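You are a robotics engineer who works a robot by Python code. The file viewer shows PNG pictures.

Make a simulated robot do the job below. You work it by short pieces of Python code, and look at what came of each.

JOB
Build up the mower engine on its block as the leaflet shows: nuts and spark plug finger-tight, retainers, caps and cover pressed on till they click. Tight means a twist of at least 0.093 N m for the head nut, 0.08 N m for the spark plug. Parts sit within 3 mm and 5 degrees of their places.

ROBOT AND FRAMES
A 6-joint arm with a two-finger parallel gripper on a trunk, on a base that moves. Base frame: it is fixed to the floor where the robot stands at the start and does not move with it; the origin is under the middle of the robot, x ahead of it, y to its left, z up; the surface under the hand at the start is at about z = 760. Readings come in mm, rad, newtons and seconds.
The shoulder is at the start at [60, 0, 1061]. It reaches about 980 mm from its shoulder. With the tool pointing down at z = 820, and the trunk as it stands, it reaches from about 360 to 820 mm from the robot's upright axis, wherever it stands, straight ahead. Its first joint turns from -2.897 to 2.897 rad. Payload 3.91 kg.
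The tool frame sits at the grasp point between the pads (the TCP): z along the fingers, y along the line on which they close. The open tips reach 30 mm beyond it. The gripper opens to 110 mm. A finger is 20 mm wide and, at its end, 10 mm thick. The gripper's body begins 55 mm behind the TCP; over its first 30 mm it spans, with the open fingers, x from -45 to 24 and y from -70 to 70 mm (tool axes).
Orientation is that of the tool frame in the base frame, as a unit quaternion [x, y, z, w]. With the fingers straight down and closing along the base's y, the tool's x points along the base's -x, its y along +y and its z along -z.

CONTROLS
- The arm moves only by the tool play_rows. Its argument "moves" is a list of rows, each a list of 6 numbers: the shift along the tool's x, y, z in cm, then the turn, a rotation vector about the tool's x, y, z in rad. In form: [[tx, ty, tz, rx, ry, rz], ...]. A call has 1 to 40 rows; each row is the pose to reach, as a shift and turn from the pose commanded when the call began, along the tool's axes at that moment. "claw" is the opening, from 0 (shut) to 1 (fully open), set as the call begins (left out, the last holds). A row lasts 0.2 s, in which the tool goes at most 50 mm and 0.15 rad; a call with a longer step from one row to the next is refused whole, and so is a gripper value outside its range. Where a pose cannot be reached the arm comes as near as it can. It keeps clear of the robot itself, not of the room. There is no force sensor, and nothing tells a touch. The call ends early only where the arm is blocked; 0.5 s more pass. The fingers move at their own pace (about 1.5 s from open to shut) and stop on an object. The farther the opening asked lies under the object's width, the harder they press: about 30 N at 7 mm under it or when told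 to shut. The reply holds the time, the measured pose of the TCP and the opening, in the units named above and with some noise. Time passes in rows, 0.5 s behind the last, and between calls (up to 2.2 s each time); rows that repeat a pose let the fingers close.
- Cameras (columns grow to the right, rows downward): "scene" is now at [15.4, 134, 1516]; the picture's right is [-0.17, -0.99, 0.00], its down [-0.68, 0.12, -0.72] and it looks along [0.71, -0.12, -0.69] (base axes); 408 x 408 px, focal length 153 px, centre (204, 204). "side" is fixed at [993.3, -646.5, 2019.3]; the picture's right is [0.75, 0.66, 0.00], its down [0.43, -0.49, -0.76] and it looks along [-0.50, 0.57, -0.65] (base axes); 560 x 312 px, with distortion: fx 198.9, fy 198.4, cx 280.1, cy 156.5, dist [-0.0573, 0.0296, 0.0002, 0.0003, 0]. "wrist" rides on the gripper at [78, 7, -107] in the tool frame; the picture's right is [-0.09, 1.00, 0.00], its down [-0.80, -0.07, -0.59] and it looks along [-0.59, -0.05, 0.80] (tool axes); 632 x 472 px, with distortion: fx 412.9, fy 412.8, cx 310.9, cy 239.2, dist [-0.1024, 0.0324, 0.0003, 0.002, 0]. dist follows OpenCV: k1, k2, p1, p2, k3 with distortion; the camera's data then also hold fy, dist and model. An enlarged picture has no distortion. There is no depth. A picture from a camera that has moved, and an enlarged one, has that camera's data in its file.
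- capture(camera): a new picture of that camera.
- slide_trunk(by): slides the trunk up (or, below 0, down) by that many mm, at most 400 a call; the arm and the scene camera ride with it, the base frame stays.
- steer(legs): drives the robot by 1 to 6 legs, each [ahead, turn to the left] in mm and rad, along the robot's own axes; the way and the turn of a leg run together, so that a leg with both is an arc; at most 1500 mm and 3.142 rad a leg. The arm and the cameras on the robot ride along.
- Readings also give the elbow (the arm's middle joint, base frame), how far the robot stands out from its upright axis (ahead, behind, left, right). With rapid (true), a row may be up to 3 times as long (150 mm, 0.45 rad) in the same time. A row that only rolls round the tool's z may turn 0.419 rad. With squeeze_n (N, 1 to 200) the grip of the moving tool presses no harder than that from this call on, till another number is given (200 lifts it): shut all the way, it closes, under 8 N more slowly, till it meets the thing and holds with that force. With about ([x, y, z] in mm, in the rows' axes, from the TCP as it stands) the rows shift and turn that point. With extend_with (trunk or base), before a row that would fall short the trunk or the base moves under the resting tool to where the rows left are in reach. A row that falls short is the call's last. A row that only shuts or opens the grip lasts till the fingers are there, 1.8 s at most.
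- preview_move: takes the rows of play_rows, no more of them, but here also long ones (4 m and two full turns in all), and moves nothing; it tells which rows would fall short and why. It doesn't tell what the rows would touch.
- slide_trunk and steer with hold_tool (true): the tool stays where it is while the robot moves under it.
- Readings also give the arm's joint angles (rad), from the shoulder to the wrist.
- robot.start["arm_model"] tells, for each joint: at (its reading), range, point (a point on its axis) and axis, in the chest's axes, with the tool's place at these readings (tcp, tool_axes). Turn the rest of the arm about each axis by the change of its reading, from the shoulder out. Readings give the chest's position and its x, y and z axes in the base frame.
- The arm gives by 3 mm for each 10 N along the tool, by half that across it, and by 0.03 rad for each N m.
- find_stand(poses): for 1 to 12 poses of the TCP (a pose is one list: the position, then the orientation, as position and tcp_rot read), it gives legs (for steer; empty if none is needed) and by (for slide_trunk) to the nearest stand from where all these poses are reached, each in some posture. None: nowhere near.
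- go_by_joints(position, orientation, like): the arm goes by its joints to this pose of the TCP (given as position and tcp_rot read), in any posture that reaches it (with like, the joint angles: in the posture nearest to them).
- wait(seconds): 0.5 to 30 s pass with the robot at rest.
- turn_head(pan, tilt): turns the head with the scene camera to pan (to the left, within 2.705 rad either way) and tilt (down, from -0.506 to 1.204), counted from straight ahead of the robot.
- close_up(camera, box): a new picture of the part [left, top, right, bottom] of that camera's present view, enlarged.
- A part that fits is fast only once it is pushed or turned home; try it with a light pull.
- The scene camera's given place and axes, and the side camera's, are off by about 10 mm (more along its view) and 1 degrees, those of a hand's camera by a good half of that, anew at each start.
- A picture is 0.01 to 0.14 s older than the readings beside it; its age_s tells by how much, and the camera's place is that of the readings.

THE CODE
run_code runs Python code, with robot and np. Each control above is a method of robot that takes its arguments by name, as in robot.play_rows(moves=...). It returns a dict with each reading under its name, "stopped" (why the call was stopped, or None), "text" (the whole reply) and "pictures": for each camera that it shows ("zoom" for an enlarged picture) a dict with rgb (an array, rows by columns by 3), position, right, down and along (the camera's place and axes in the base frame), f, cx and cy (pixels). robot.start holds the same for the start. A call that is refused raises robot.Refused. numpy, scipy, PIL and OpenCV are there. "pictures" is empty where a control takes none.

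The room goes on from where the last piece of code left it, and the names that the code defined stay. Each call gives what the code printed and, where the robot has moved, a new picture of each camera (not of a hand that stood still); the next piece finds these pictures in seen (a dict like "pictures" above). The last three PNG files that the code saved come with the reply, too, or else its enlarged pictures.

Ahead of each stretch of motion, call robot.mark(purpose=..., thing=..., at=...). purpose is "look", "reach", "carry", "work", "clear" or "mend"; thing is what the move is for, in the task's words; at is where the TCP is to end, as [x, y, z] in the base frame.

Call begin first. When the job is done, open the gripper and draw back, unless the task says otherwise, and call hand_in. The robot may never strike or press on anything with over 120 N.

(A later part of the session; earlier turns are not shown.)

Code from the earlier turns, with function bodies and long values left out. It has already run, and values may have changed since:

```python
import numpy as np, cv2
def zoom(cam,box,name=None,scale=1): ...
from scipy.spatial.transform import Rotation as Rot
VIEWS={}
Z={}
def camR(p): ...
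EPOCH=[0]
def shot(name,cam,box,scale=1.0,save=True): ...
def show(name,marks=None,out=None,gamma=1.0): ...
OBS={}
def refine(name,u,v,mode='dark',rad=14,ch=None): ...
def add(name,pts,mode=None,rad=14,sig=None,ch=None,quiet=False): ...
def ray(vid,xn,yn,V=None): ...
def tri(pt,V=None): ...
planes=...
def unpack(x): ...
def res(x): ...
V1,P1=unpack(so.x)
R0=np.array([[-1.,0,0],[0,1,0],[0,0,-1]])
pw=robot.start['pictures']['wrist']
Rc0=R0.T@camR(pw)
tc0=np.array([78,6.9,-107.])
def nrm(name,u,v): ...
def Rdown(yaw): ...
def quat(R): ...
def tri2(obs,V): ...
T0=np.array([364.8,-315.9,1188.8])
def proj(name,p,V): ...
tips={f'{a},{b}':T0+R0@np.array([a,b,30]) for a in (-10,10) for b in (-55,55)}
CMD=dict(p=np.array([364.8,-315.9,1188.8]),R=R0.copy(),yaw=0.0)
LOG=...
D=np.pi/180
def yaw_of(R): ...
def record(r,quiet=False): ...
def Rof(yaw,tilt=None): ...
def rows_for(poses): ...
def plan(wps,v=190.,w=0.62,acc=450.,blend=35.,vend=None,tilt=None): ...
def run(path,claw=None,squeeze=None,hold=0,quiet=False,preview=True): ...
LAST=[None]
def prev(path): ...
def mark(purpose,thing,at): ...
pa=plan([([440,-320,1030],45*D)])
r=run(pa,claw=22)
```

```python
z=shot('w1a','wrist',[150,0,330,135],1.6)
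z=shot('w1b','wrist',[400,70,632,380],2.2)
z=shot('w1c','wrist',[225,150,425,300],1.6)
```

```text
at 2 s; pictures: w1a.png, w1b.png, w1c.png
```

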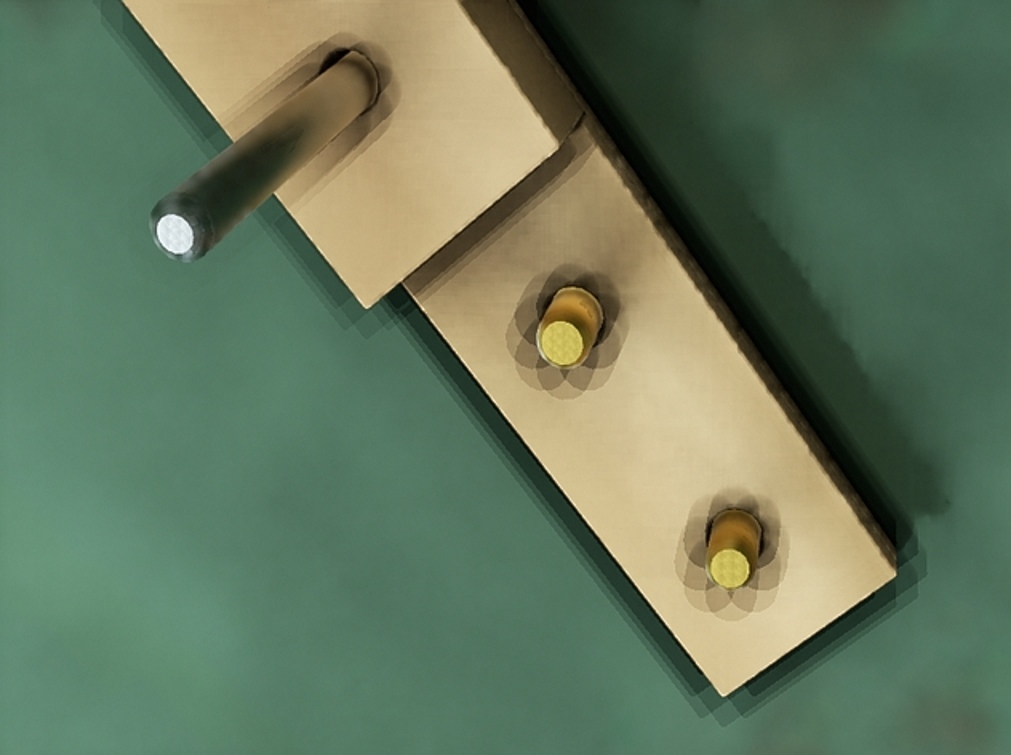

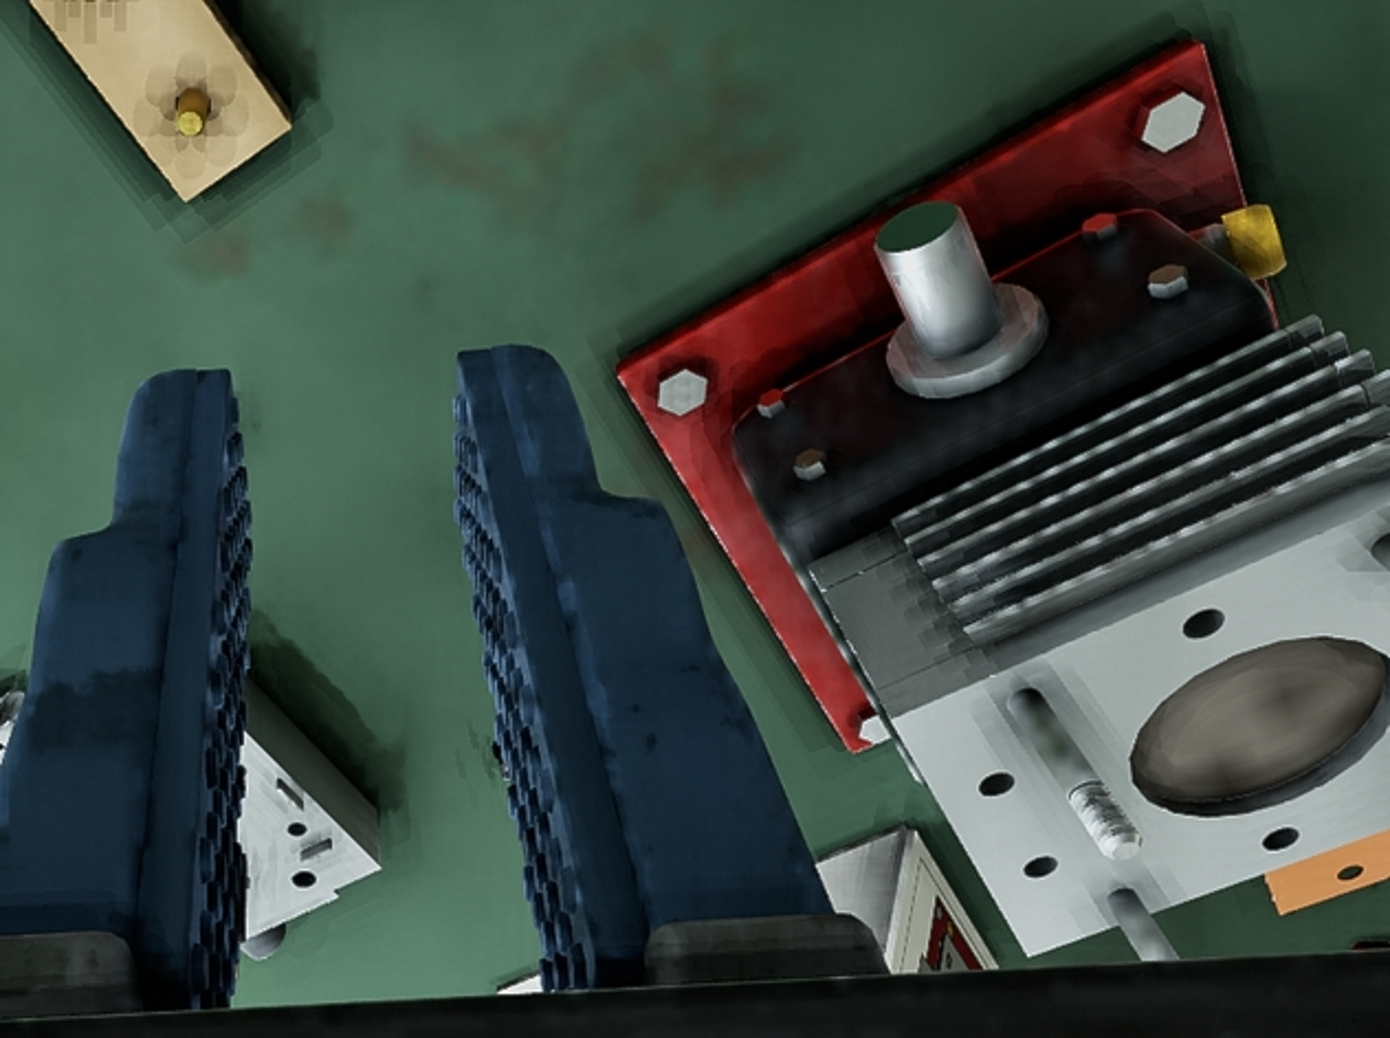

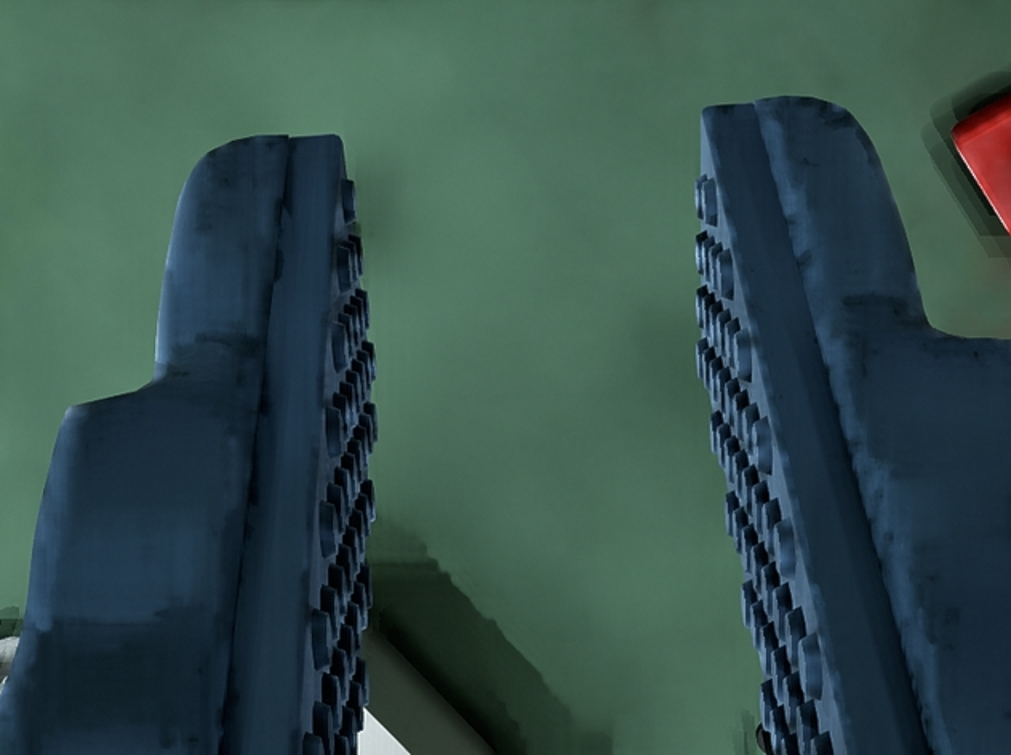

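```python
from scipy.sparse import lil_matrix
add('w1a',dict(rod1=(175,234),dow2=(562,343),dow1=(730,569)),'bright',22,ch=[0.3,0.7,0])
add('w_rack',dict(rod1=(465,548),dow1=(853,424),dow2=(687,395)),'bright',12,ch=[0.3,0.7,0])
add('w1a',dict(rk1=(723,696),rk2=(366,309),rk3=(560,150),rk5=(896,574)))
add('w_rack',dict(rk5=(947,343)))
add('w1b',dict(bDR=(1203,623),bPR=(996,784),bPL=(1040,866),bDL=(1280,838)),'dark',20)
add('w1b',dict(boltFR=(682,391),boltNR=(1172,121)),'bright',30,ch=[0,0.5,0.5])
add('w_blk',dict(boltFR=(138,456)),'bright',30,ch=[0,0.5,0.5])
add('w1b',dict(hPR=(297,829),hSFR=(303,879)),'dark',10)
add('w1b',dict(bCFL=(1028,956),bSFR=(1124,850),hCFR=(382,869),gCFR=(1281,914)),sig=2)
# finger-fixed points: F<name><L|R>
add('w1c',dict(FaL=(289,136),FaR=(755,102),FbL=(340,136),FbR=(704,107),FcL=(66,409)),sig=2)
add('w_fl',dict(FaL=(553,66),FbL=(588,67),FcL=(330,245),FdL=(639,217)),sig=2)
add('w_fr',dict(FaR=(580,73),FbR=(546,77),FcR=(835,212),FdR=(514,229)),sig=2)
CAL=dict(wrist=np.array([0,0,15,0,0,0.]),scene=np.zeros(6),side=np.zeros(6))
FP=dict(a=np.array([10,4,30.]),b=np.array([9.5,1,30.]),c=np.array([10,14,0.]),d=np.array([-9.5,1,30.]))
PT=dict(P1); VC={}; VV={}
PLANES=planes; EXTRA=[]
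SIGV=dict(wrist=(0.15,0.3),scene=(0.1,0.15))
def viewpose(vid,cal,vc):
    v=VIEWS[vid]; R=v['R']; p=v['pos']
    if vc is not None: R=Rot.from_rotvec(vc[3:]/1000).as_matrix()@R; p=p+vc[:3]
    return dict(pos=p+R@cal[:3],R=R@Rot.from_rotvec(cal[3:]/1000).as_matrix(),Rn=R,pn=p)
def BA(verbose=True,drop=()):
    obs=[(vid,k,o) for (vid,k),o in OBS.items() if k not in drop]
    cnt={}
    for vid,k,o in obs: cnt[k]=cnt.get(k,0)+1
    ks=[k for k in cnt if k[0]!='F' and cnt[k]>1]
    for k in ks:
        if k not in PT: PT[k]=tri(k,{v:viewpose(v,CAL[v[0]],VC.get(v)) for v in VIEWS})
    obs=[o for o in obs if o[1] in ks or o[1][0]=='F']
    vids=sorted({o[0] for o in obs}); vv=[v for v in vids if v[0]!='side']
    idx={}; x0=[]
    def reg(key,val): idx[key]=slice(len(x0),len(x0)+len(val)); x0.extend(val)
    for c in CAL: reg(('c',c),CAL[c])
    for f in FP: reg(('f',f),FP[f])
    for v in vv: reg(('v',v),VC.get(v,np.zeros(6)))
    for k in ks: reg(('p',k),PT[k])
    x0=np.array(x0,float)
    wo=[o for o in obs if o[1][0]!='F']; fo=[o for o in obs if o[1][0]=='F']
    vi=np.array([vids.index(o[0]) for o in wo]); pi=np.array([idx[('p',o[1])].start for o in wo]); ob=np.array([o[2] for o in wo])
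    pls=[[k for k in pl if k in ks] for pl in PLANES]; pls=[p for p in pls if len(p)>1]
    def res(x,dep=None):
        V=[viewpose(v,x[idx[('c',v[0])]],x[idx[('v',v)]] if v[0]!='side' else None) for v in vids]
        Rs=np.array([v['R'] for v in V])[vi]; ps=np.array([v['pos'] for v in V])[vi]
        Pw=x[pi[:,None]+np.arange(3)]
        q=np.einsum('nji,nj->ni',Rs,Pw-ps)
        r=list(((q[:,:2]/q[:,2:]-ob[:,:2])/ob[:,2:]).ravel())
        if dep is not None:
            for o in wo: dep+=[[('c',o[0][0]),('p',o[1])]+([('v',o[0])] if o[0][0]!='side' else [])]*2
        c=x[idx[('c','wrist')]]; Rc=Rc0@Rot.from_rotvec(c[3:]/1000).as_matrix(); tc=tc0+Rc0@c[:3]
        for vid,k,(a,b,s) in fo:
            f=x[idx[('f',k[1])]]; sg=-1 if k[2]=='L' else 1
            q=Rc.T@(np.array([f[0],sg*(LOG[vid[1]]['width']/2+f[1]),f[2]])-tc); r+=[(q[0]/q[2]-a)/s,(q[1]/q[2]-b)/s]
            if dep is not None: dep+=[[('c','wrist'),('f',k[1])]]*2
        fa,fb,fd=x[idx[('f','a')]],x[idx[('f','b')]],x[idx[('f','d')]]
        r+=[(fa[2]-30)/0.5,(fb[2]-30)/0.5,(fb[0]+fd[0])/0.4,(fb[2]-fd[2])/0.5,(fb[1]-fd[1])/0.2,(fa[0]-10)/1.0]
        if dep is not None: dep+=[[('f','a'),('f','b'),('f','d')]]*6
        for cn in CAL:
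            w=0.55 if cn=='wrist' else 1
            r+=list(x[idx[('c',cn)]]/(w*np.array([8,8,22,12,12,12])))
            if dep is not None: dep+=[[('c',cn)]]*6
        for v in vv:
            a,b=SIGV[v[0]]; r+=list(x[idx[('v',v)]]/np.array([a,a,a,b,b,b]))
            if dep is not None: dep+=[[('v',v)]]*6
        for pl in pls:
            zs=np.array([x[idx[('p',k)]][2] for k in pl]); r+=list((zs-zs.mean())/0.15)
            if dep is not None: dep+=[[('p',k) for k in pl]]*len(pl)
        return np.array(r)
    dep=[]; r=res(x0,dep); Sp=lil_matrix((len(r),len(x0)),dtype=int)
    for i,dl in enumerate(dep):
        for d in dl: Sp[i,idx[d]]=1
    from scipy.optimize._numdiff import approx_derivative,group_columns
    Sp=Sp.tocsr(); grp=group_columns(Sp); x=x0
    for it in range(8):
        r=res(x); J=approx_derivative(res,x,method='2-point',abs_step=1e-4,sparsity=(Sp,grp)).toarray()
        w=np.ones(len(r)); n=2*len(wo)+2*len(fo)
        if it>1: w[:n]=1/np.sqrt(1+(r[:n]/2.5)**2)
        Jw=J*w[:,None]; H=Jw.T@Jw+1e-9*np.eye(len(x)); dx=-np.linalg.solve(H,Jw.T@(r*w)); x=x+dx
        if it>3 and np.abs(dx).max()<2e-3: break
    r=res(x); C=np.linalg.inv(H); sd=np.sqrt(np.diag(C))
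    for c in CAL: CAL[c]=x[idx[('c',c)]]
    for f in FP: FP[f]=x[idx[('f',f)]]
    for v in vv: VC[v]=x[idx[('v',v)]]
    for k in ks: PT[k]=x[idx[('p',k)]]; SD[k]=sd[idx[('p',k)]]
    upd()
    if verbose:
        print('rms',np.sqrt(np.mean(r[:n]**2)).round(2),'n',n)
        for c in CAL: print(c,CAL[c],'+-',sd[idx[('c',c)]])
        print('cam in tool',HE['t'],{f:FP[f].round(2).tolist() for f in FP})
        for v in vv[-5:]: print(v,VC[v])
        for i,o in enumerate(wo+fo):
            if np.hypot(r[2*i],r[2*i+1])>4: print('  out',o[0],o[1],r[2*i:2*i+2])
SD={}; HE={}
def upd():
    for v in VIEWS: VV[v]=viewpose(v,CAL[v[0]],VC.get(v))
    c=CAL['wrist']; HE['R']=Rc0@Rot.from_rotvec(c[3:]/1000).as_matrix(); HE['t']=tc0+Rc0@c[:3]
BA()
for k in ('dow1','dow2','rod1','rod2','rk1','rk2','bDL','bDR','bPL','bPR','bSFR','bSNR','cap1','nutA','hDL'): print(k,PT[k],SD[k])
```

```text
refine far w1a dow1 0.5 13.3 27.0
refine far w_rack dow1 2.0 6.2 15.4
rms 4.61 n 348
wrist [-7.22 -5.97 17.54 -7.41  5.73 -2.29] +- [0.15 0.35 0.46 1.09 1.05 0.97]
scene [ -9.77   3.21  -1.58   9.12 -14.88   7.07] +- [1.22 1.04 1.3  1.25 1.49 1.17]
side [  3.44  -3.77  -4.14   5.6  -11.22  12.94] +- [2.59 2.63 2.39 1.92 1.77 1.43]
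cam in tool [ 73.03  -0.78 -89.35] {'a': [10.01, 3.93, 29.8], 'b': [9.61, 0.66, 30.14], 'c': [9.67, 14.63, 1.28], 'd': [-9.61, 0.68, 30.08]}
('scene', 0) [-0.  0. -0.  0. -0.  0.]
('wrist', 0) [ 0.05  0.03  0.01  0.02 -0.09  0.16]
('wrist', 1) [-0.05 -0.03 -0.01 -0.03  0.08 -0.14]
  out ('wrist', 1) gCFR [-31.13 -79.89]
dow1 [ 485.89 -320.13  786.35] [0.46 0.39 1.31]
dow2 [ 476.16 -359.01  784.99] [0.38 0.32 1.33]
rod1 [ 466.85 -398.45  882.56] [0.41 0.31 1.15]
rod2 [ 454.42 -438.33  882.21] [0.51 0.49 1.18]
rk1 [ 507.89 -305.6   771.45] [0.48 0.4  1.34]
rk2 [ 487.52 -382.98  794.08] [0.54 0.38 1.57]
bDL [419.14  -8.26 893.77] [0.44 0.66 0.78]
bDR [396.56 -93.59 893.77] [0.35 0.49 0.76]
bPL [465.01 -46.41 893.8 ] [0.41 0.57 0.78]
bPR [455.24 -83.18 893.77] [0.38 0.55 0.78]
bSFR [ 435.32 -103.79  939.57] [0.41 0.53 0.79]
bSNR [359.59 -83.93 939.81] [0.41 0.56 0.84]
cap1 [ 569.76 -248.27  771.84] [0.71 0.68 1.26]
nutA [587.26   7.18 771.57] [0.84 0.95 1.23]
hDL [ 704.52 -204.26  788.59] [0.65 0.59 1.16]
at 2 s; pictures: none, as the robot has not moved
```

```python
del OBS[(('wrist',1),'gCFR')]
def pix(name,p):
    z=Z[name]; upd(); return proj(name,p,VV)
def rawpix(cam,p):
    vid=(cam,EPOCH[0] if cam!='side' else 0)
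    if vid not in VIEWS:
        c=robot.capture(camera=cam)['pictures'][cam]
        VIEWS[vid]=dict(cam=cam,pos=np.array(c['position'],float),R=camR(c))
    v=viewpose(vid,CAL[cam],VC.get(vid)); c=robot.start['pictures'][cam]
    q=v['R'].T@(np.array(p,float)-v['pos']); x,y=q[:2]/q[2]
    if c.get('dist') is not None:
        k1,k2,p1,p2,k3=c['dist']; r2=x*x+y*y; f=1+k1*r2+k2*r2*r2
        x,y=x*f+2*p1*x*y+p2*(r2+2*x*x),y*f+p1*(r2+2*y*y)+2*p2*x*y
    return x*c['f']+c['cx'],y*c.get('fy',c['f'])+c['cy']
SZ=dict(wrist=(632,472),scene=(408,408),side=(560,312)); SC=dict(wrist=1.6,scene=2.5,side=2)
def look(name,cam,p,zoom=6,save=True,scale=None):
    u,v=rawpix(cam,p); W,H=SZ[cam]; w,h=W/zoom,H/zoom
    l=min(max(u-w/2,0),W-w); t=min(max(v-h/2,0),H-h)
    return shot(name,cam,[l,t,l+w,t+h],scale or SC[cam],save)
def toolpose(ep=None):
    ep=EPOCH[0] if ep is None else ep
    vid=('wrist',ep)
    if vid not in VIEWS: VIEWS[vid]=dict(cam='wrist',pos=LOG[ep]['campos'],R=LOG[ep]['camR'])
    v=viewpose(vid,CAL['wrist'],VC.get(vid)); R=v['Rn']@Rc0.T
    return v['pn']-R@tc0,R
p,R=toolpose()
look('d1','side',p+R@np.array([20,0,-60]),6)
show('d1',dict(cam=pix('d1',p+R@HE['t']),nom=pix('d1',p+R@tc0),tip=pix('d1',p+R@np.array([0,0,30]))))
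look('s1','scene',p+R@np.array([20,0,-60]),5)
show('s1',dict(cam=pix('s1',p+R@HE['t']),nom=pix('s1',p+R@tc0),tip=pix('s1',p+R@np.array([0,0,30]))))
```

```text
at 2 s; pictures: d1.png, s1.png
```

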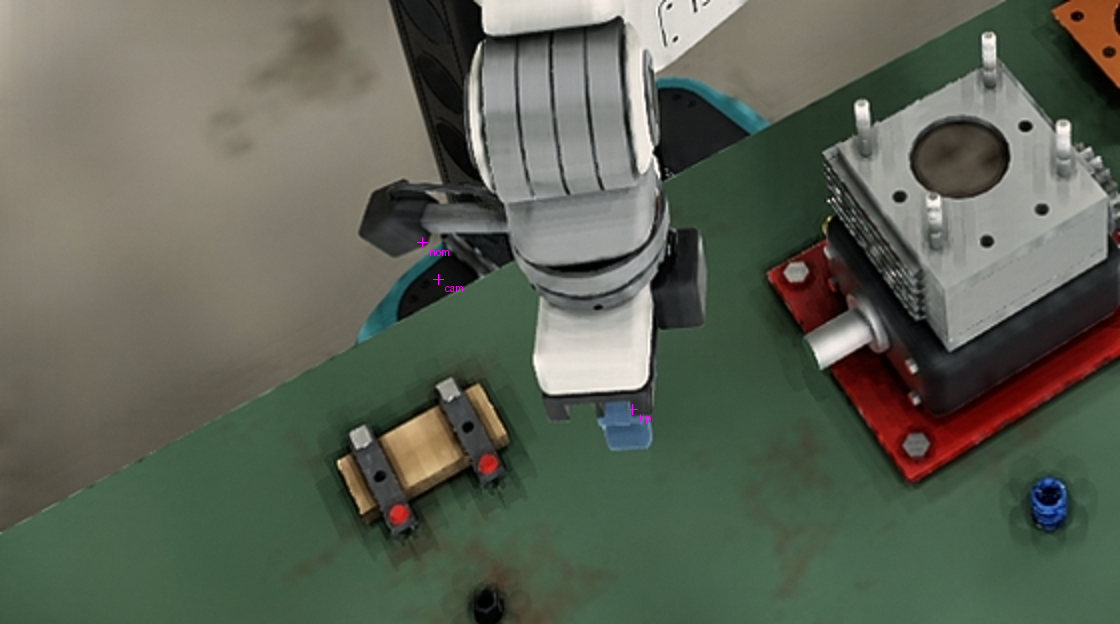

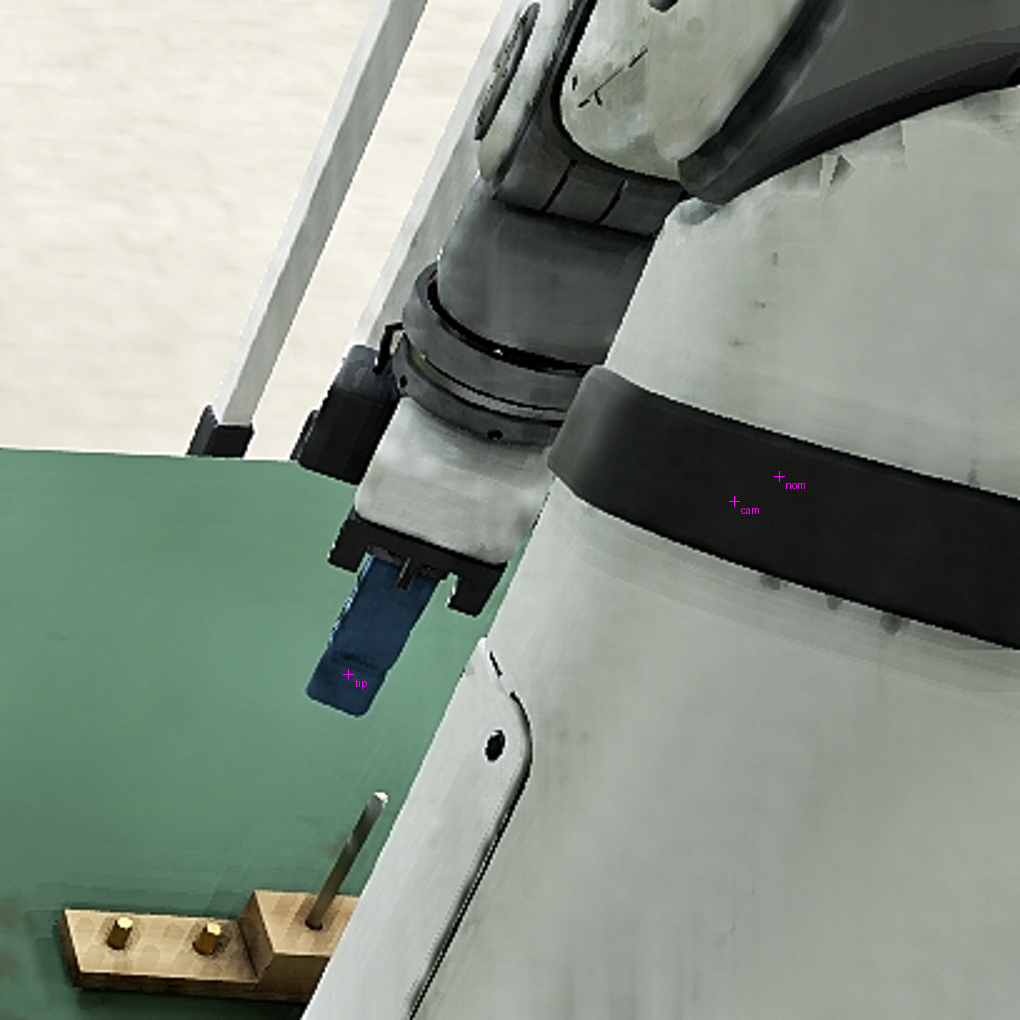

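```python
pa=plan([([486,-320,880],60*D),([486,-320,832],60*D)])
print(len(pa),prev(pa))
r=run(pa)
look('w2a','wrist',PT['dow1'],2.5)
look('w2b','wrist',PT['dow1'],6)
shot('w2c','wrist',[0,0,632,472],1.6)
show('w2b',dict(d=pix('w2b',PT['dow1'])))
```

```text
8 every row is in reach
ep 2 t 4.1 stopped None cmd [ 486. -320.  832.] yaw 60.0 | read-cmd [ 2.  -1.4 -1.8] rot mrad [-2.73  0.73 -1.71] w 22.3
     cam-derived [ 1.03 -0.7  -1.98] [-5.43  0.69 -0.47] q [ 0.64  0.76  0.    1.81 -0.01  0.57 -1.68] chest [   0.6   -0.9 1061.5]
at 4 s; pictures: scene, wrist, side, w2a.png, w2c.png, w2b.png
```

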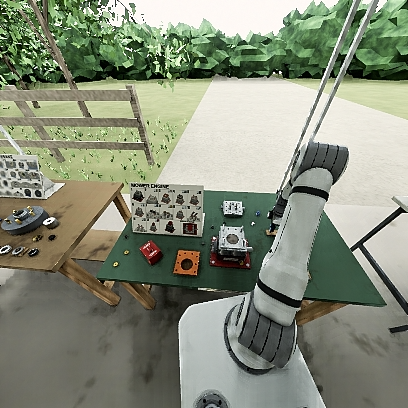

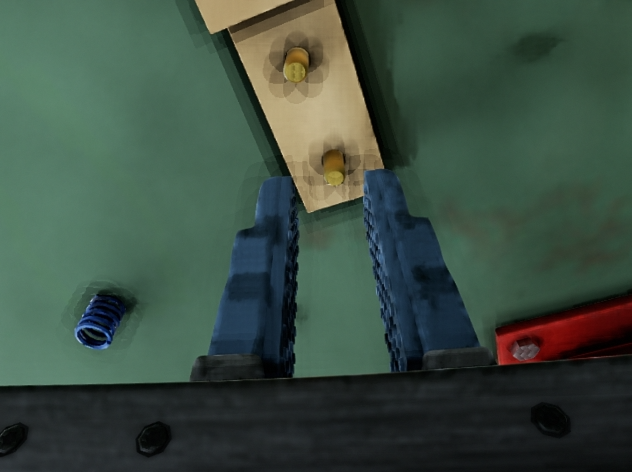

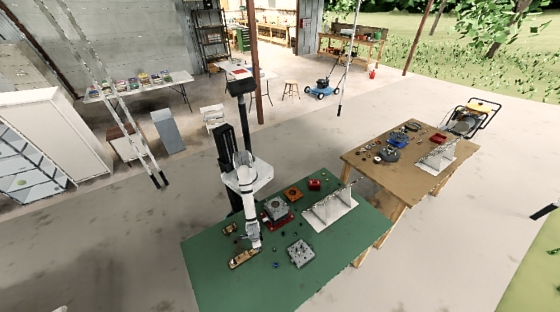

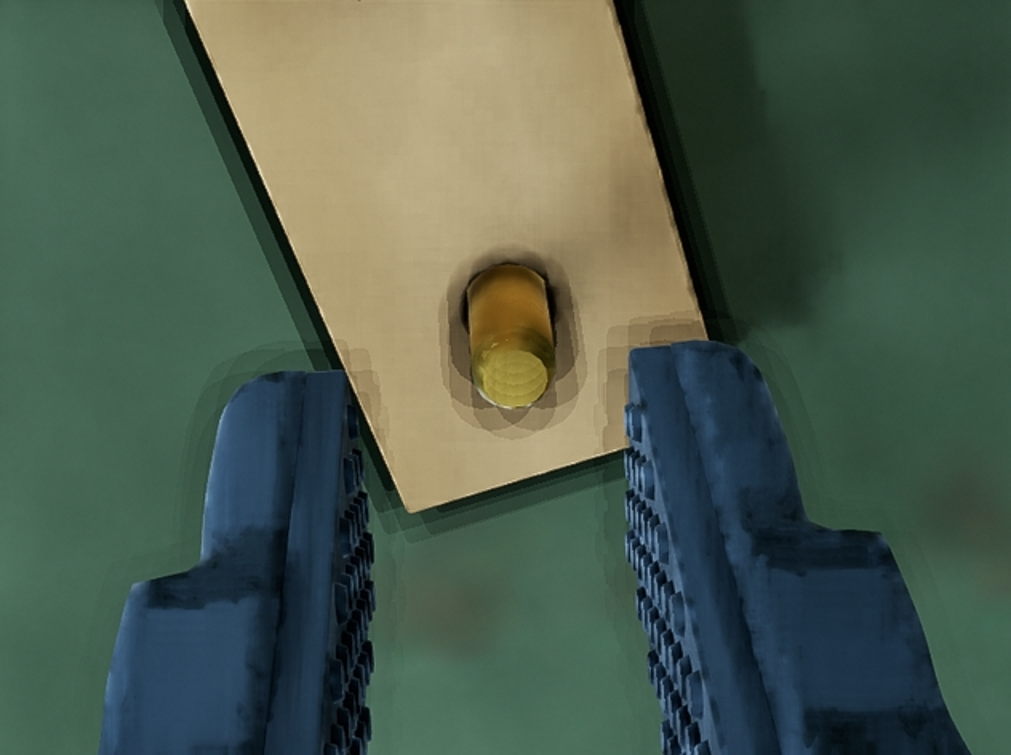

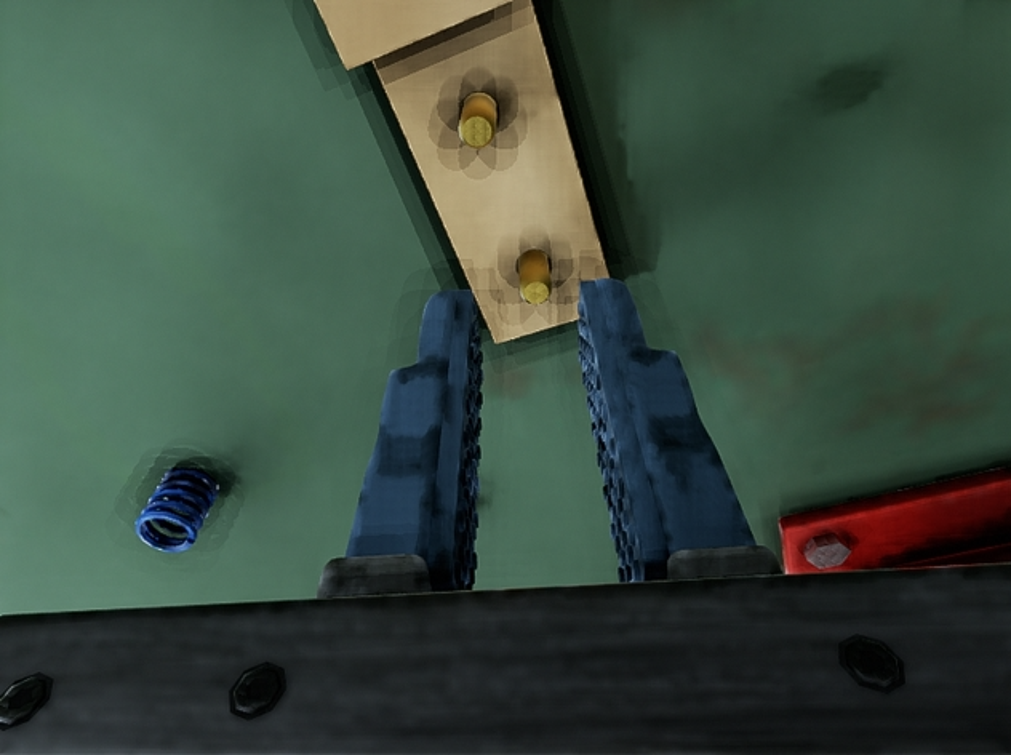

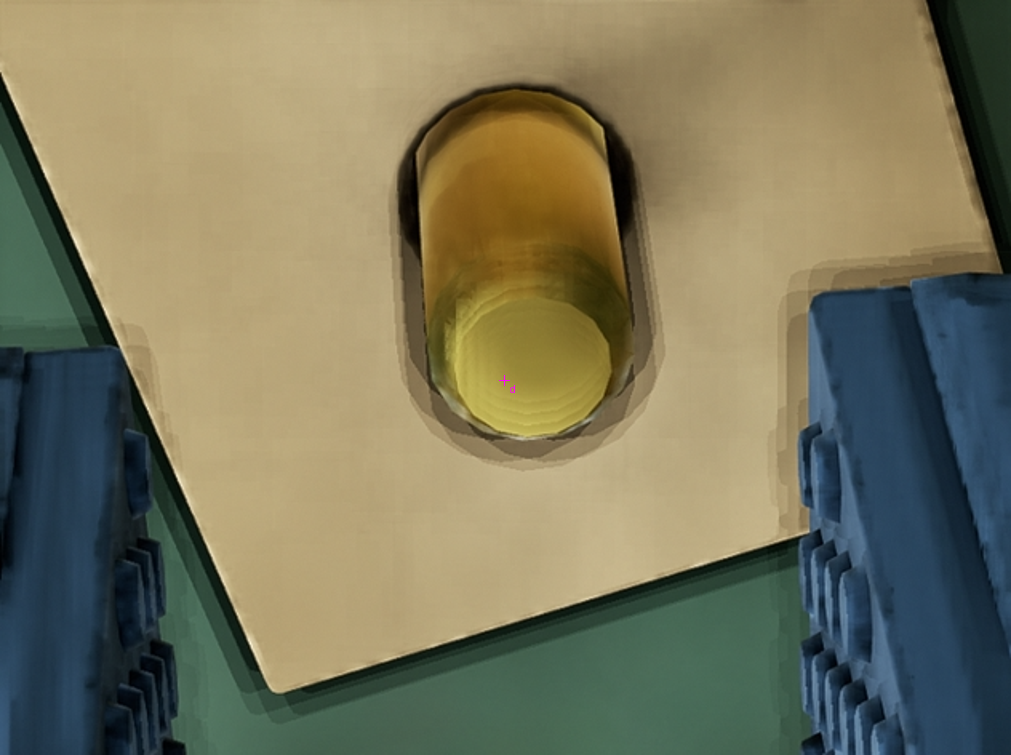

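```python
print(LOG[2]['campos'],LOG[2]['camR'][:,2].round(4).tolist(), VIEWS[('wrist',2)]['pos'])
print(seen['wrist']['position'],seen['wrist']['along'].tolist(),seen['wrist']['age_s'])
c=robot.capture(camera='wrist')['pictures']['wrist']; print(c['position'],c['along'].tolist(),c['age_s'])
look('w2d','wrist',PT['dow1'],6,save=False)
a=Z['w2b']['rgb'].mean(2).astype(np.float32); b=Z['w2d']['rgb'].mean(2).astype(np.float32)
print(cv2.phaseCorrelate(a[30:300,230:430].copy(),b[30:300,230:430].copy()),Z['w2b']['cx'],Z['w2d']['cx'],Z['w2b']['cy'],Z['w2d']['cy'])
show('w2d')
look('w2e','wrist',PT['dow2'],3.5)
```

```text
[ 442.1 -384.2  937.4] [0.3409, 0.4822, -0.807] [ 442.1 -384.2  937.4]
[ 442.1 -384.2  937.4] [0.3409, 0.4822, -0.807] 0.104
[ 442.1 -384.2  937.4] [0.3409, 0.4822, -0.807] 0.104
((-0.015612814234629013, -0.0231088957661143), 0.9941654754214817) 188.5 188.5 592.4 592.4
at 4 s; pictures: w2d.png, w2e.png
```

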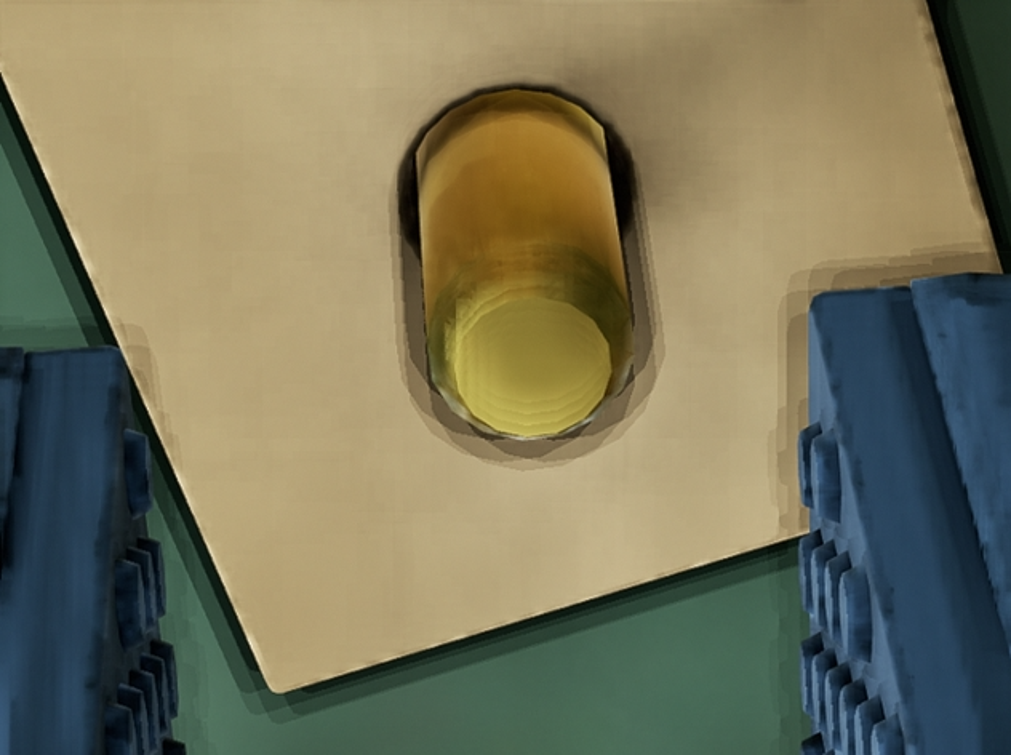

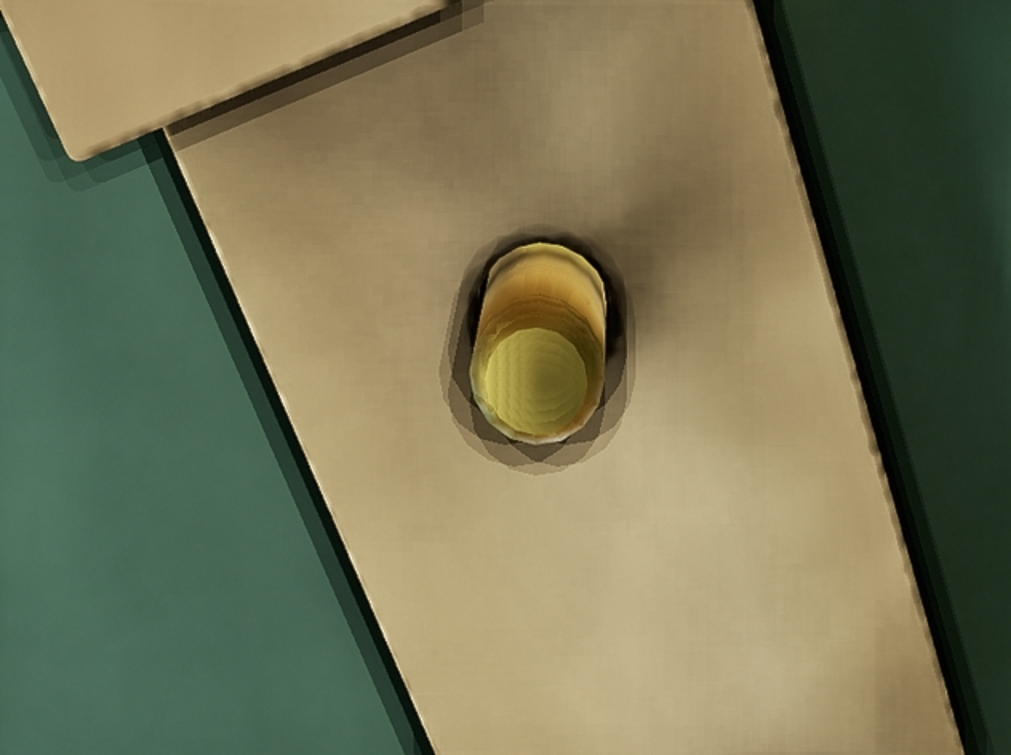

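```python
add('w2b',dict(dow1=(533,367),rk1=(276,694)),sig=2)
add('w2e',dict(dow2=(536,379),rk2=(72,163)),sig=2)
add('w2c',dict(boltFR=(827,550)),sig=2)
add('w1a',dict(dow1=(730,569)),sig=1)
add('w_rack',dict(dow1=(853,424)),sig=1)
BA()
for k in ('dow1','dow2','rk1','rk2','bDL','bDR'): print(k,PT[k],SD[k])
r=robot.wait(seconds=0.5); record(r)
look('w3b','wrist',PT['dow1'],6)
show('w3b',dict(d=pix('w3b',PT['dow1'])))
```

```text
rms 0.49 n 356
wrist [-7.34 -5.75 17.54 -5.6   6.42 -1.97] +- [0.13 0.33 0.46 0.71 0.94 0.97]
scene [-10.18   2.43  -2.04   7.41 -14.67   6.85] +- [1.16 0.98 1.12 1.02 1.42 1.15]
side [  3.49  -3.58  -3.99   5.9  -11.3   13.51] +- [2.57 2.6  1.83 1.89 1.76 1.36]
cam in tool [ 72.86  -0.92 -89.48] {'a': [10.05, 3.94, 29.79], 'b': [9.63, 0.67, 30.16], 'c': [9.62, 14.68, 1.34], 'd': [-9.59, 0.69, 30.12]}
('scene', 0) [-0.  0. -0.  0. -0.  0.]
('wrist', 0) [ 0.03 -0.06 -0.01 -0.24 -0.01  0.17]
('wrist', 1) [-0.3   0.1  -0.06  0.21  0.35 -0.16]
('wrist', 2) [ 0.26 -0.04  0.06  0.01 -0.16 -0.04]
dow1 [ 484.95 -320.09  786.4 ] [0.23 0.31 0.73]
dow2 [ 475.15 -358.9   785.36] [0.29 0.27 0.95]
rk1 [ 507.18 -305.49  771.1 ] [0.28 0.37 0.78]
rk2 [ 486.95 -382.91  793.64] [0.42 0.27 1.31]
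bDL [418.59  -8.   893.53] [0.39 0.54 0.6 ]
bDR [396.02 -93.38 893.57] [0.31 0.4  0.6 ]
ep 3 t 4.6 stopped None cmd [ 486. -320.  832.] yaw 60.0 | read-cmd [ 2.2 -1.3 -1.5] rot mrad [-2.73  0.73 -1.71] w 22.3
     cam-derived [ 1.13 -0.67 -1.58] [-5.95 -0.05 -0.72] q [ 0.64  0.76  0.    1.81 -0.01  0.57 -1.68] chest [   0.6   -0.9 1061.5]
at 5 s; pictures: scene, wrist, side, w3b.png
```

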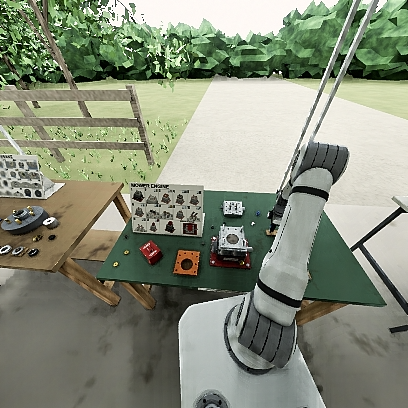

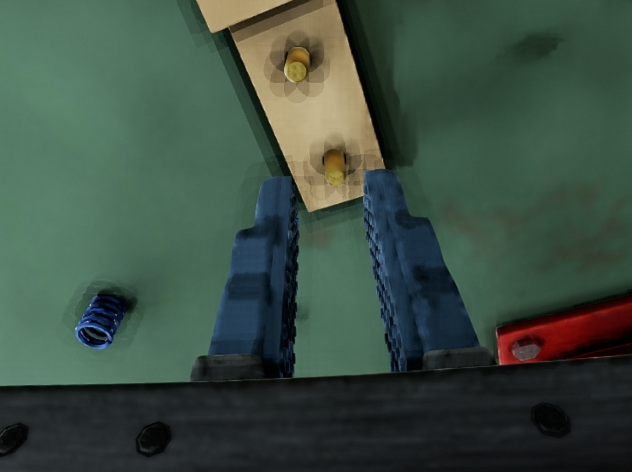

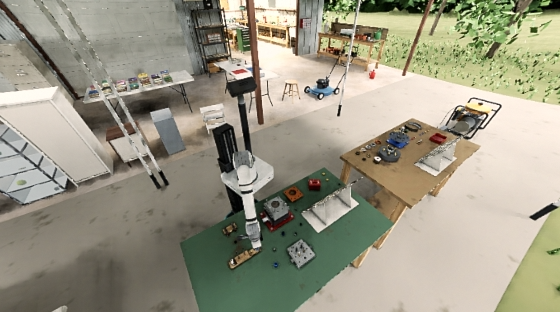

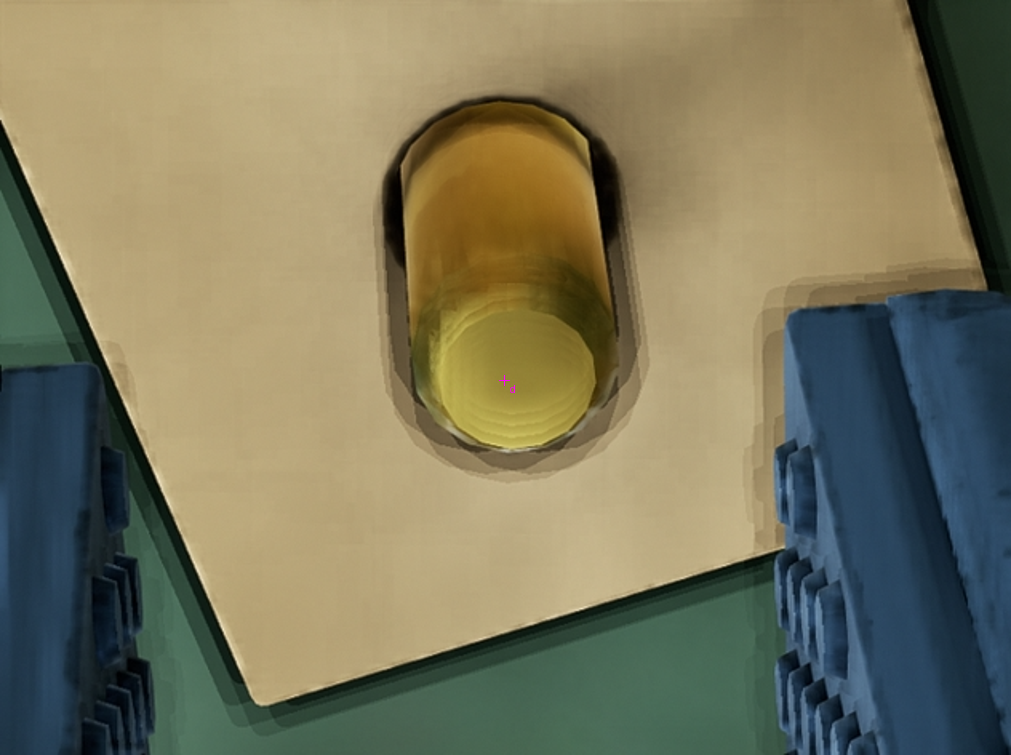

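```python
AM=robot.start['arm_model']; JI=[0,1,3,4,5,6]
def FK(q,chest=np.array([0,0,1061.])):
    p=np.array(AM['tcp']); R=np.array(AM['tool_axes']).T
    u,s,vt=np.linalg.svd(R); R=u@vt
    for j,i in reversed(list(enumerate(JI))):
        a=np.array(AM['axis'][i]); a=a/np.linalg.norm(a); M=Rot.from_rotvec(a*(q[j]-AM['at'][i])).as_matrix(); o=np.array(AM['point'][i])
        p=o+M@(p-o); R=M@R
    return p+chest,R
def JAC(q):
    p,R=FK(q); J=np.zeros((6,6))
    for j in range(6):
        d=q.copy(); d[j]+=1e-6; p2,R2=FK(d); J[:3,j]=(p2-p)/1e-6; J[3:,j]=Rot.from_matrix(R2@R.T).as_rotvec()/1e-6
    return J
def IK(p,R,q0):
    q=np.array(q0,float)
    for i in range(30):
        a,B=FK(q); e=np.r_[p-a,Rot.from_matrix(R@B.T).as_rotvec()]
        dq=np.linalg.solve(JAC(q),e); m=np.abs(dq).max(); q+=dq*min(1,0.5/max(m,1e-9))
        if m<1e-7: break
    return q
def jerr(ep):
    e=LOG[ep]; q0=e['q'][JI]; qc=IK(e['cmd_p'],e['cmd_R'],q0)
    Rt=e['camR']@Rc0.T; qa=IK(e['campos']-Rt@tc0,Rt,q0)
    return qc,1000*(qa-qc),1000*(q0-qc)
for ep in LOG: 
    qc,a,b=jerr(ep); print(ep,np.round(qc,3).tolist(),'cam',a,'enc',b)
add('w3b',dict(dow1=(518,378),rk1=(259,707)),sig=2)
BA()
p,R=toolpose(); print(p,R.T@(PT['dow1']-p))
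```

```text
0 [0.803, 0.087, 1.754, 0.0, 1.3, -0.803] cam [ 2.1  -0.23  1.91  0.   -1.68 -2.1 ] enc [-0.23  0.11 -0.44 -0.07 -0.19  0.25]
1 [0.7, 0.358, 1.843, 0.0, 0.941, -1.485] cam [ 1.21 -0.61  0.9   0.82  2.25  0.74] enc [ 0.14 -0.13 -1.65 -0.08  3.26  1.27]
2 [0.644, 0.751, 1.818, 0.0, 0.572, -1.691] cam [-1.94  4.94 -2.81 -8.86 -4.81  9.87] enc [-2.22  5.53 -5.77 -5.09 -0.28  7.42]
3 [0.644, 0.751, 1.818, 0.0, 0.572, -1.691] cam [-2.08  3.96 -2.28 -8.82 -5.26 10.23] enc [-3.22  4.53 -5.77 -5.09 -1.28  7.42]
rms 0.5 n 360
wrist [-7.37 -5.72 17.54 -5.28  6.64 -1.92] +- [0.13 0.32 0.46 0.67 0.93 0.97]
scene [-10.15   2.28  -2.08   7.09 -14.71   6.81] +- [1.16 0.98 1.11 0.99 1.42 1.15]
side [  3.51  -3.41  -3.81   6.06 -11.38  13.56] +- [2.56 2.6  1.81 1.88 1.76 1.35]
cam in tool [ 72.84  -0.96 -89.5 ] {'a': [10.06, 3.94, 29.79], 'b': [9.64, 0.67, 30.16], 'c': [9.61, 14.7, 1.35], 'd': [-9.59, 0.7, 30.13]}
('scene', 0) [-0.  0. -0.  0. -0.  0.]
('wrist', 0) [ 0.03 -0.07 -0.01 -0.29  0.02  0.17]
('wrist', 1) [-0.34  0.13 -0.06  0.28  0.39 -0.14]
('wrist', 2) [ 0.12  0.03  0.08  0.07 -0.08  0.02]
('wrist', 3) [ 0.2  -0.09 -0.   -0.06 -0.11 -0.07]
[ 487.34 -320.77  830.42] [ 0.47  2.77 43.92]
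at 5 s; pictures: none, as the robot has not moved
```

```python
def go(wps,claw=None,squeeze=None,hold=0,**kw):
    pa=plan(wps,**kw); return run(pa,claw,squeeze,hold)
p,R=toolpose()
d=PT['dow1']-(p+R@np.array([0,0,21.5]))
tg=CMD['p']+d
print(d,tg)
go([(tg+[0,0,12],None),(tg,None)],v=50,acc=150,blend=5)
look('w4b','wrist',PT['dow1'],6)
show('w4b',dict(d=pix('w4b',PT['dow1'])))
p,R=toolpose(); print(p,R.T@(PT['dow1']-p),jerr(EPOCH[0]))
```

```text
[ -2.63   0.85 -22.43] [ 483.37 -319.15  809.57]
ep 4 t 5.6 stopped None cmd [ 483.37 -319.15  809.57] yaw 60.0 | read-cmd [ 0.23  0.45 -0.37] rot mrad [-2.73  0.73 -1.71] w 22.3
     cam-derived [-0.65  0.2  -0.52] [-2.88 -0.86 -0.83] q [ 0.64  0.79  0.    1.82 -0.01  0.53 -1.69] chest [   0.6   -0.9 1061.5]
[ 482.72 -318.95  809.05] [-0.09 -2.23 22.57] (array([ 0.65,  0.79,  1.82,  0.  ,  0.53, -1.69]), array([-0.26, -0.62,  3.87, -3.57, -5.67,  4.18]), array([-1.91, -0.96,  2.22, -5.09, -2.78,  7.12]))
at 6 s; pictures: scene, wrist, side, w4b.png
```

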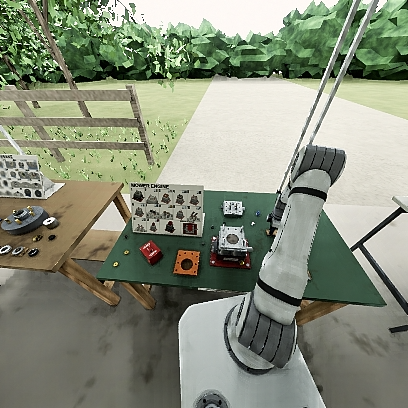

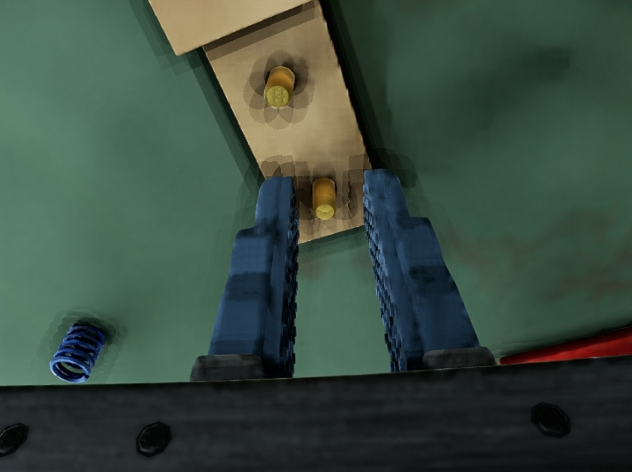

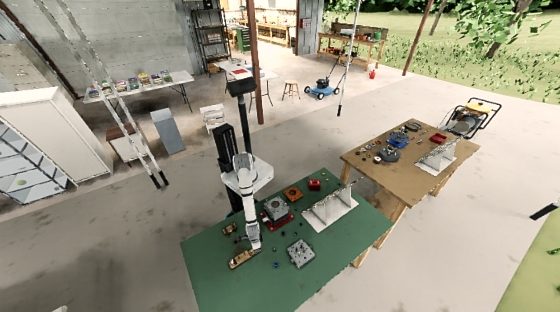

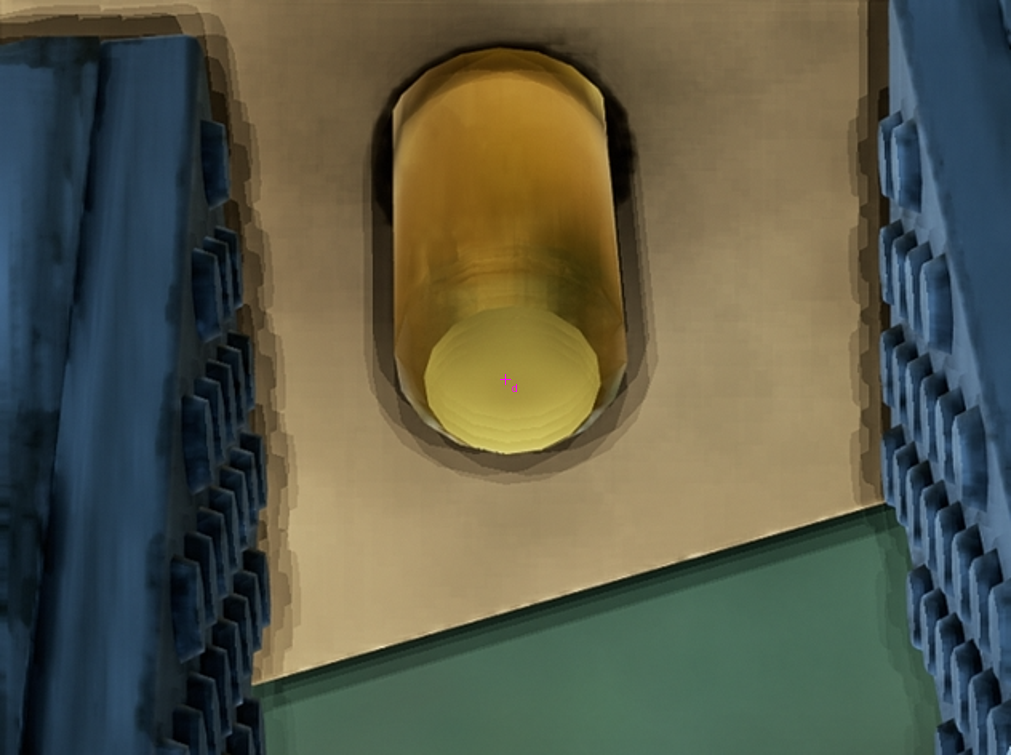

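```python
add('w4b',dict(dow1=(513,380)),sig=2)
BA(False)
p,R=toolpose(); print(R.T@(PT['dow1']-p),HE['t'],PT['dow1'])
tg=PT['dow1']+[0,0,21.5]+np.array([0.4,-0.1,0.2])
go([(tg,None)],v=10,acc=30)
p,R=toolpose(); print(R.T@(PT['dow1']-p))
go([(tg,None)],claw=0,squeeze=20)
look('w6b','wrist',PT['dow1'],6)
show('w6b',dict(d=pix('w6b',PT['dow1'])))
p,R=toolpose(); print(p,R.T@(PT['dow1']-p))
```

```text
[-0.11 -2.02 22.54] [ 72.83  -0.98 -89.5 ] [ 484.65 -320.01  786.51]
ep 5 t 6.4 stopped None cmd [ 485.05 -320.11  808.21] yaw 60.0 | read-cmd [ 0.05  1.41 -0.91] rot mrad [-2.73  0.73 -1.71] w 22.3
     cam-derived [-0.16  1.95 -0.66] [-3.1   1.1  -0.58] q [ 0.64  0.8   0.    1.82 -0.01  0.53 -1.68] chest [   0.6   -0.9 1061.5]
[ 1.65 -0.7  21.05]
ep 6 t 7.6 stopped None cmd [ 485.05 -320.11  808.21] yaw 60.0 | read-cmd [ 0.35  1.41 -1.11] rot mrad [-2.73  0.73 -1.71] w 6.8
     cam-derived [ 0.11  1.94 -0.87] [-3.15  1.38 -0.57] q [ 0.64  0.8   0.    1.82 -0.01  0.53 -1.68] chest [   0.6   -0.9 1061.5]
[ 485.16 -318.16  807.34] [ 1.78 -0.47 20.84]
at 8 s; pictures: scene, wrist, side, w6b.png
```

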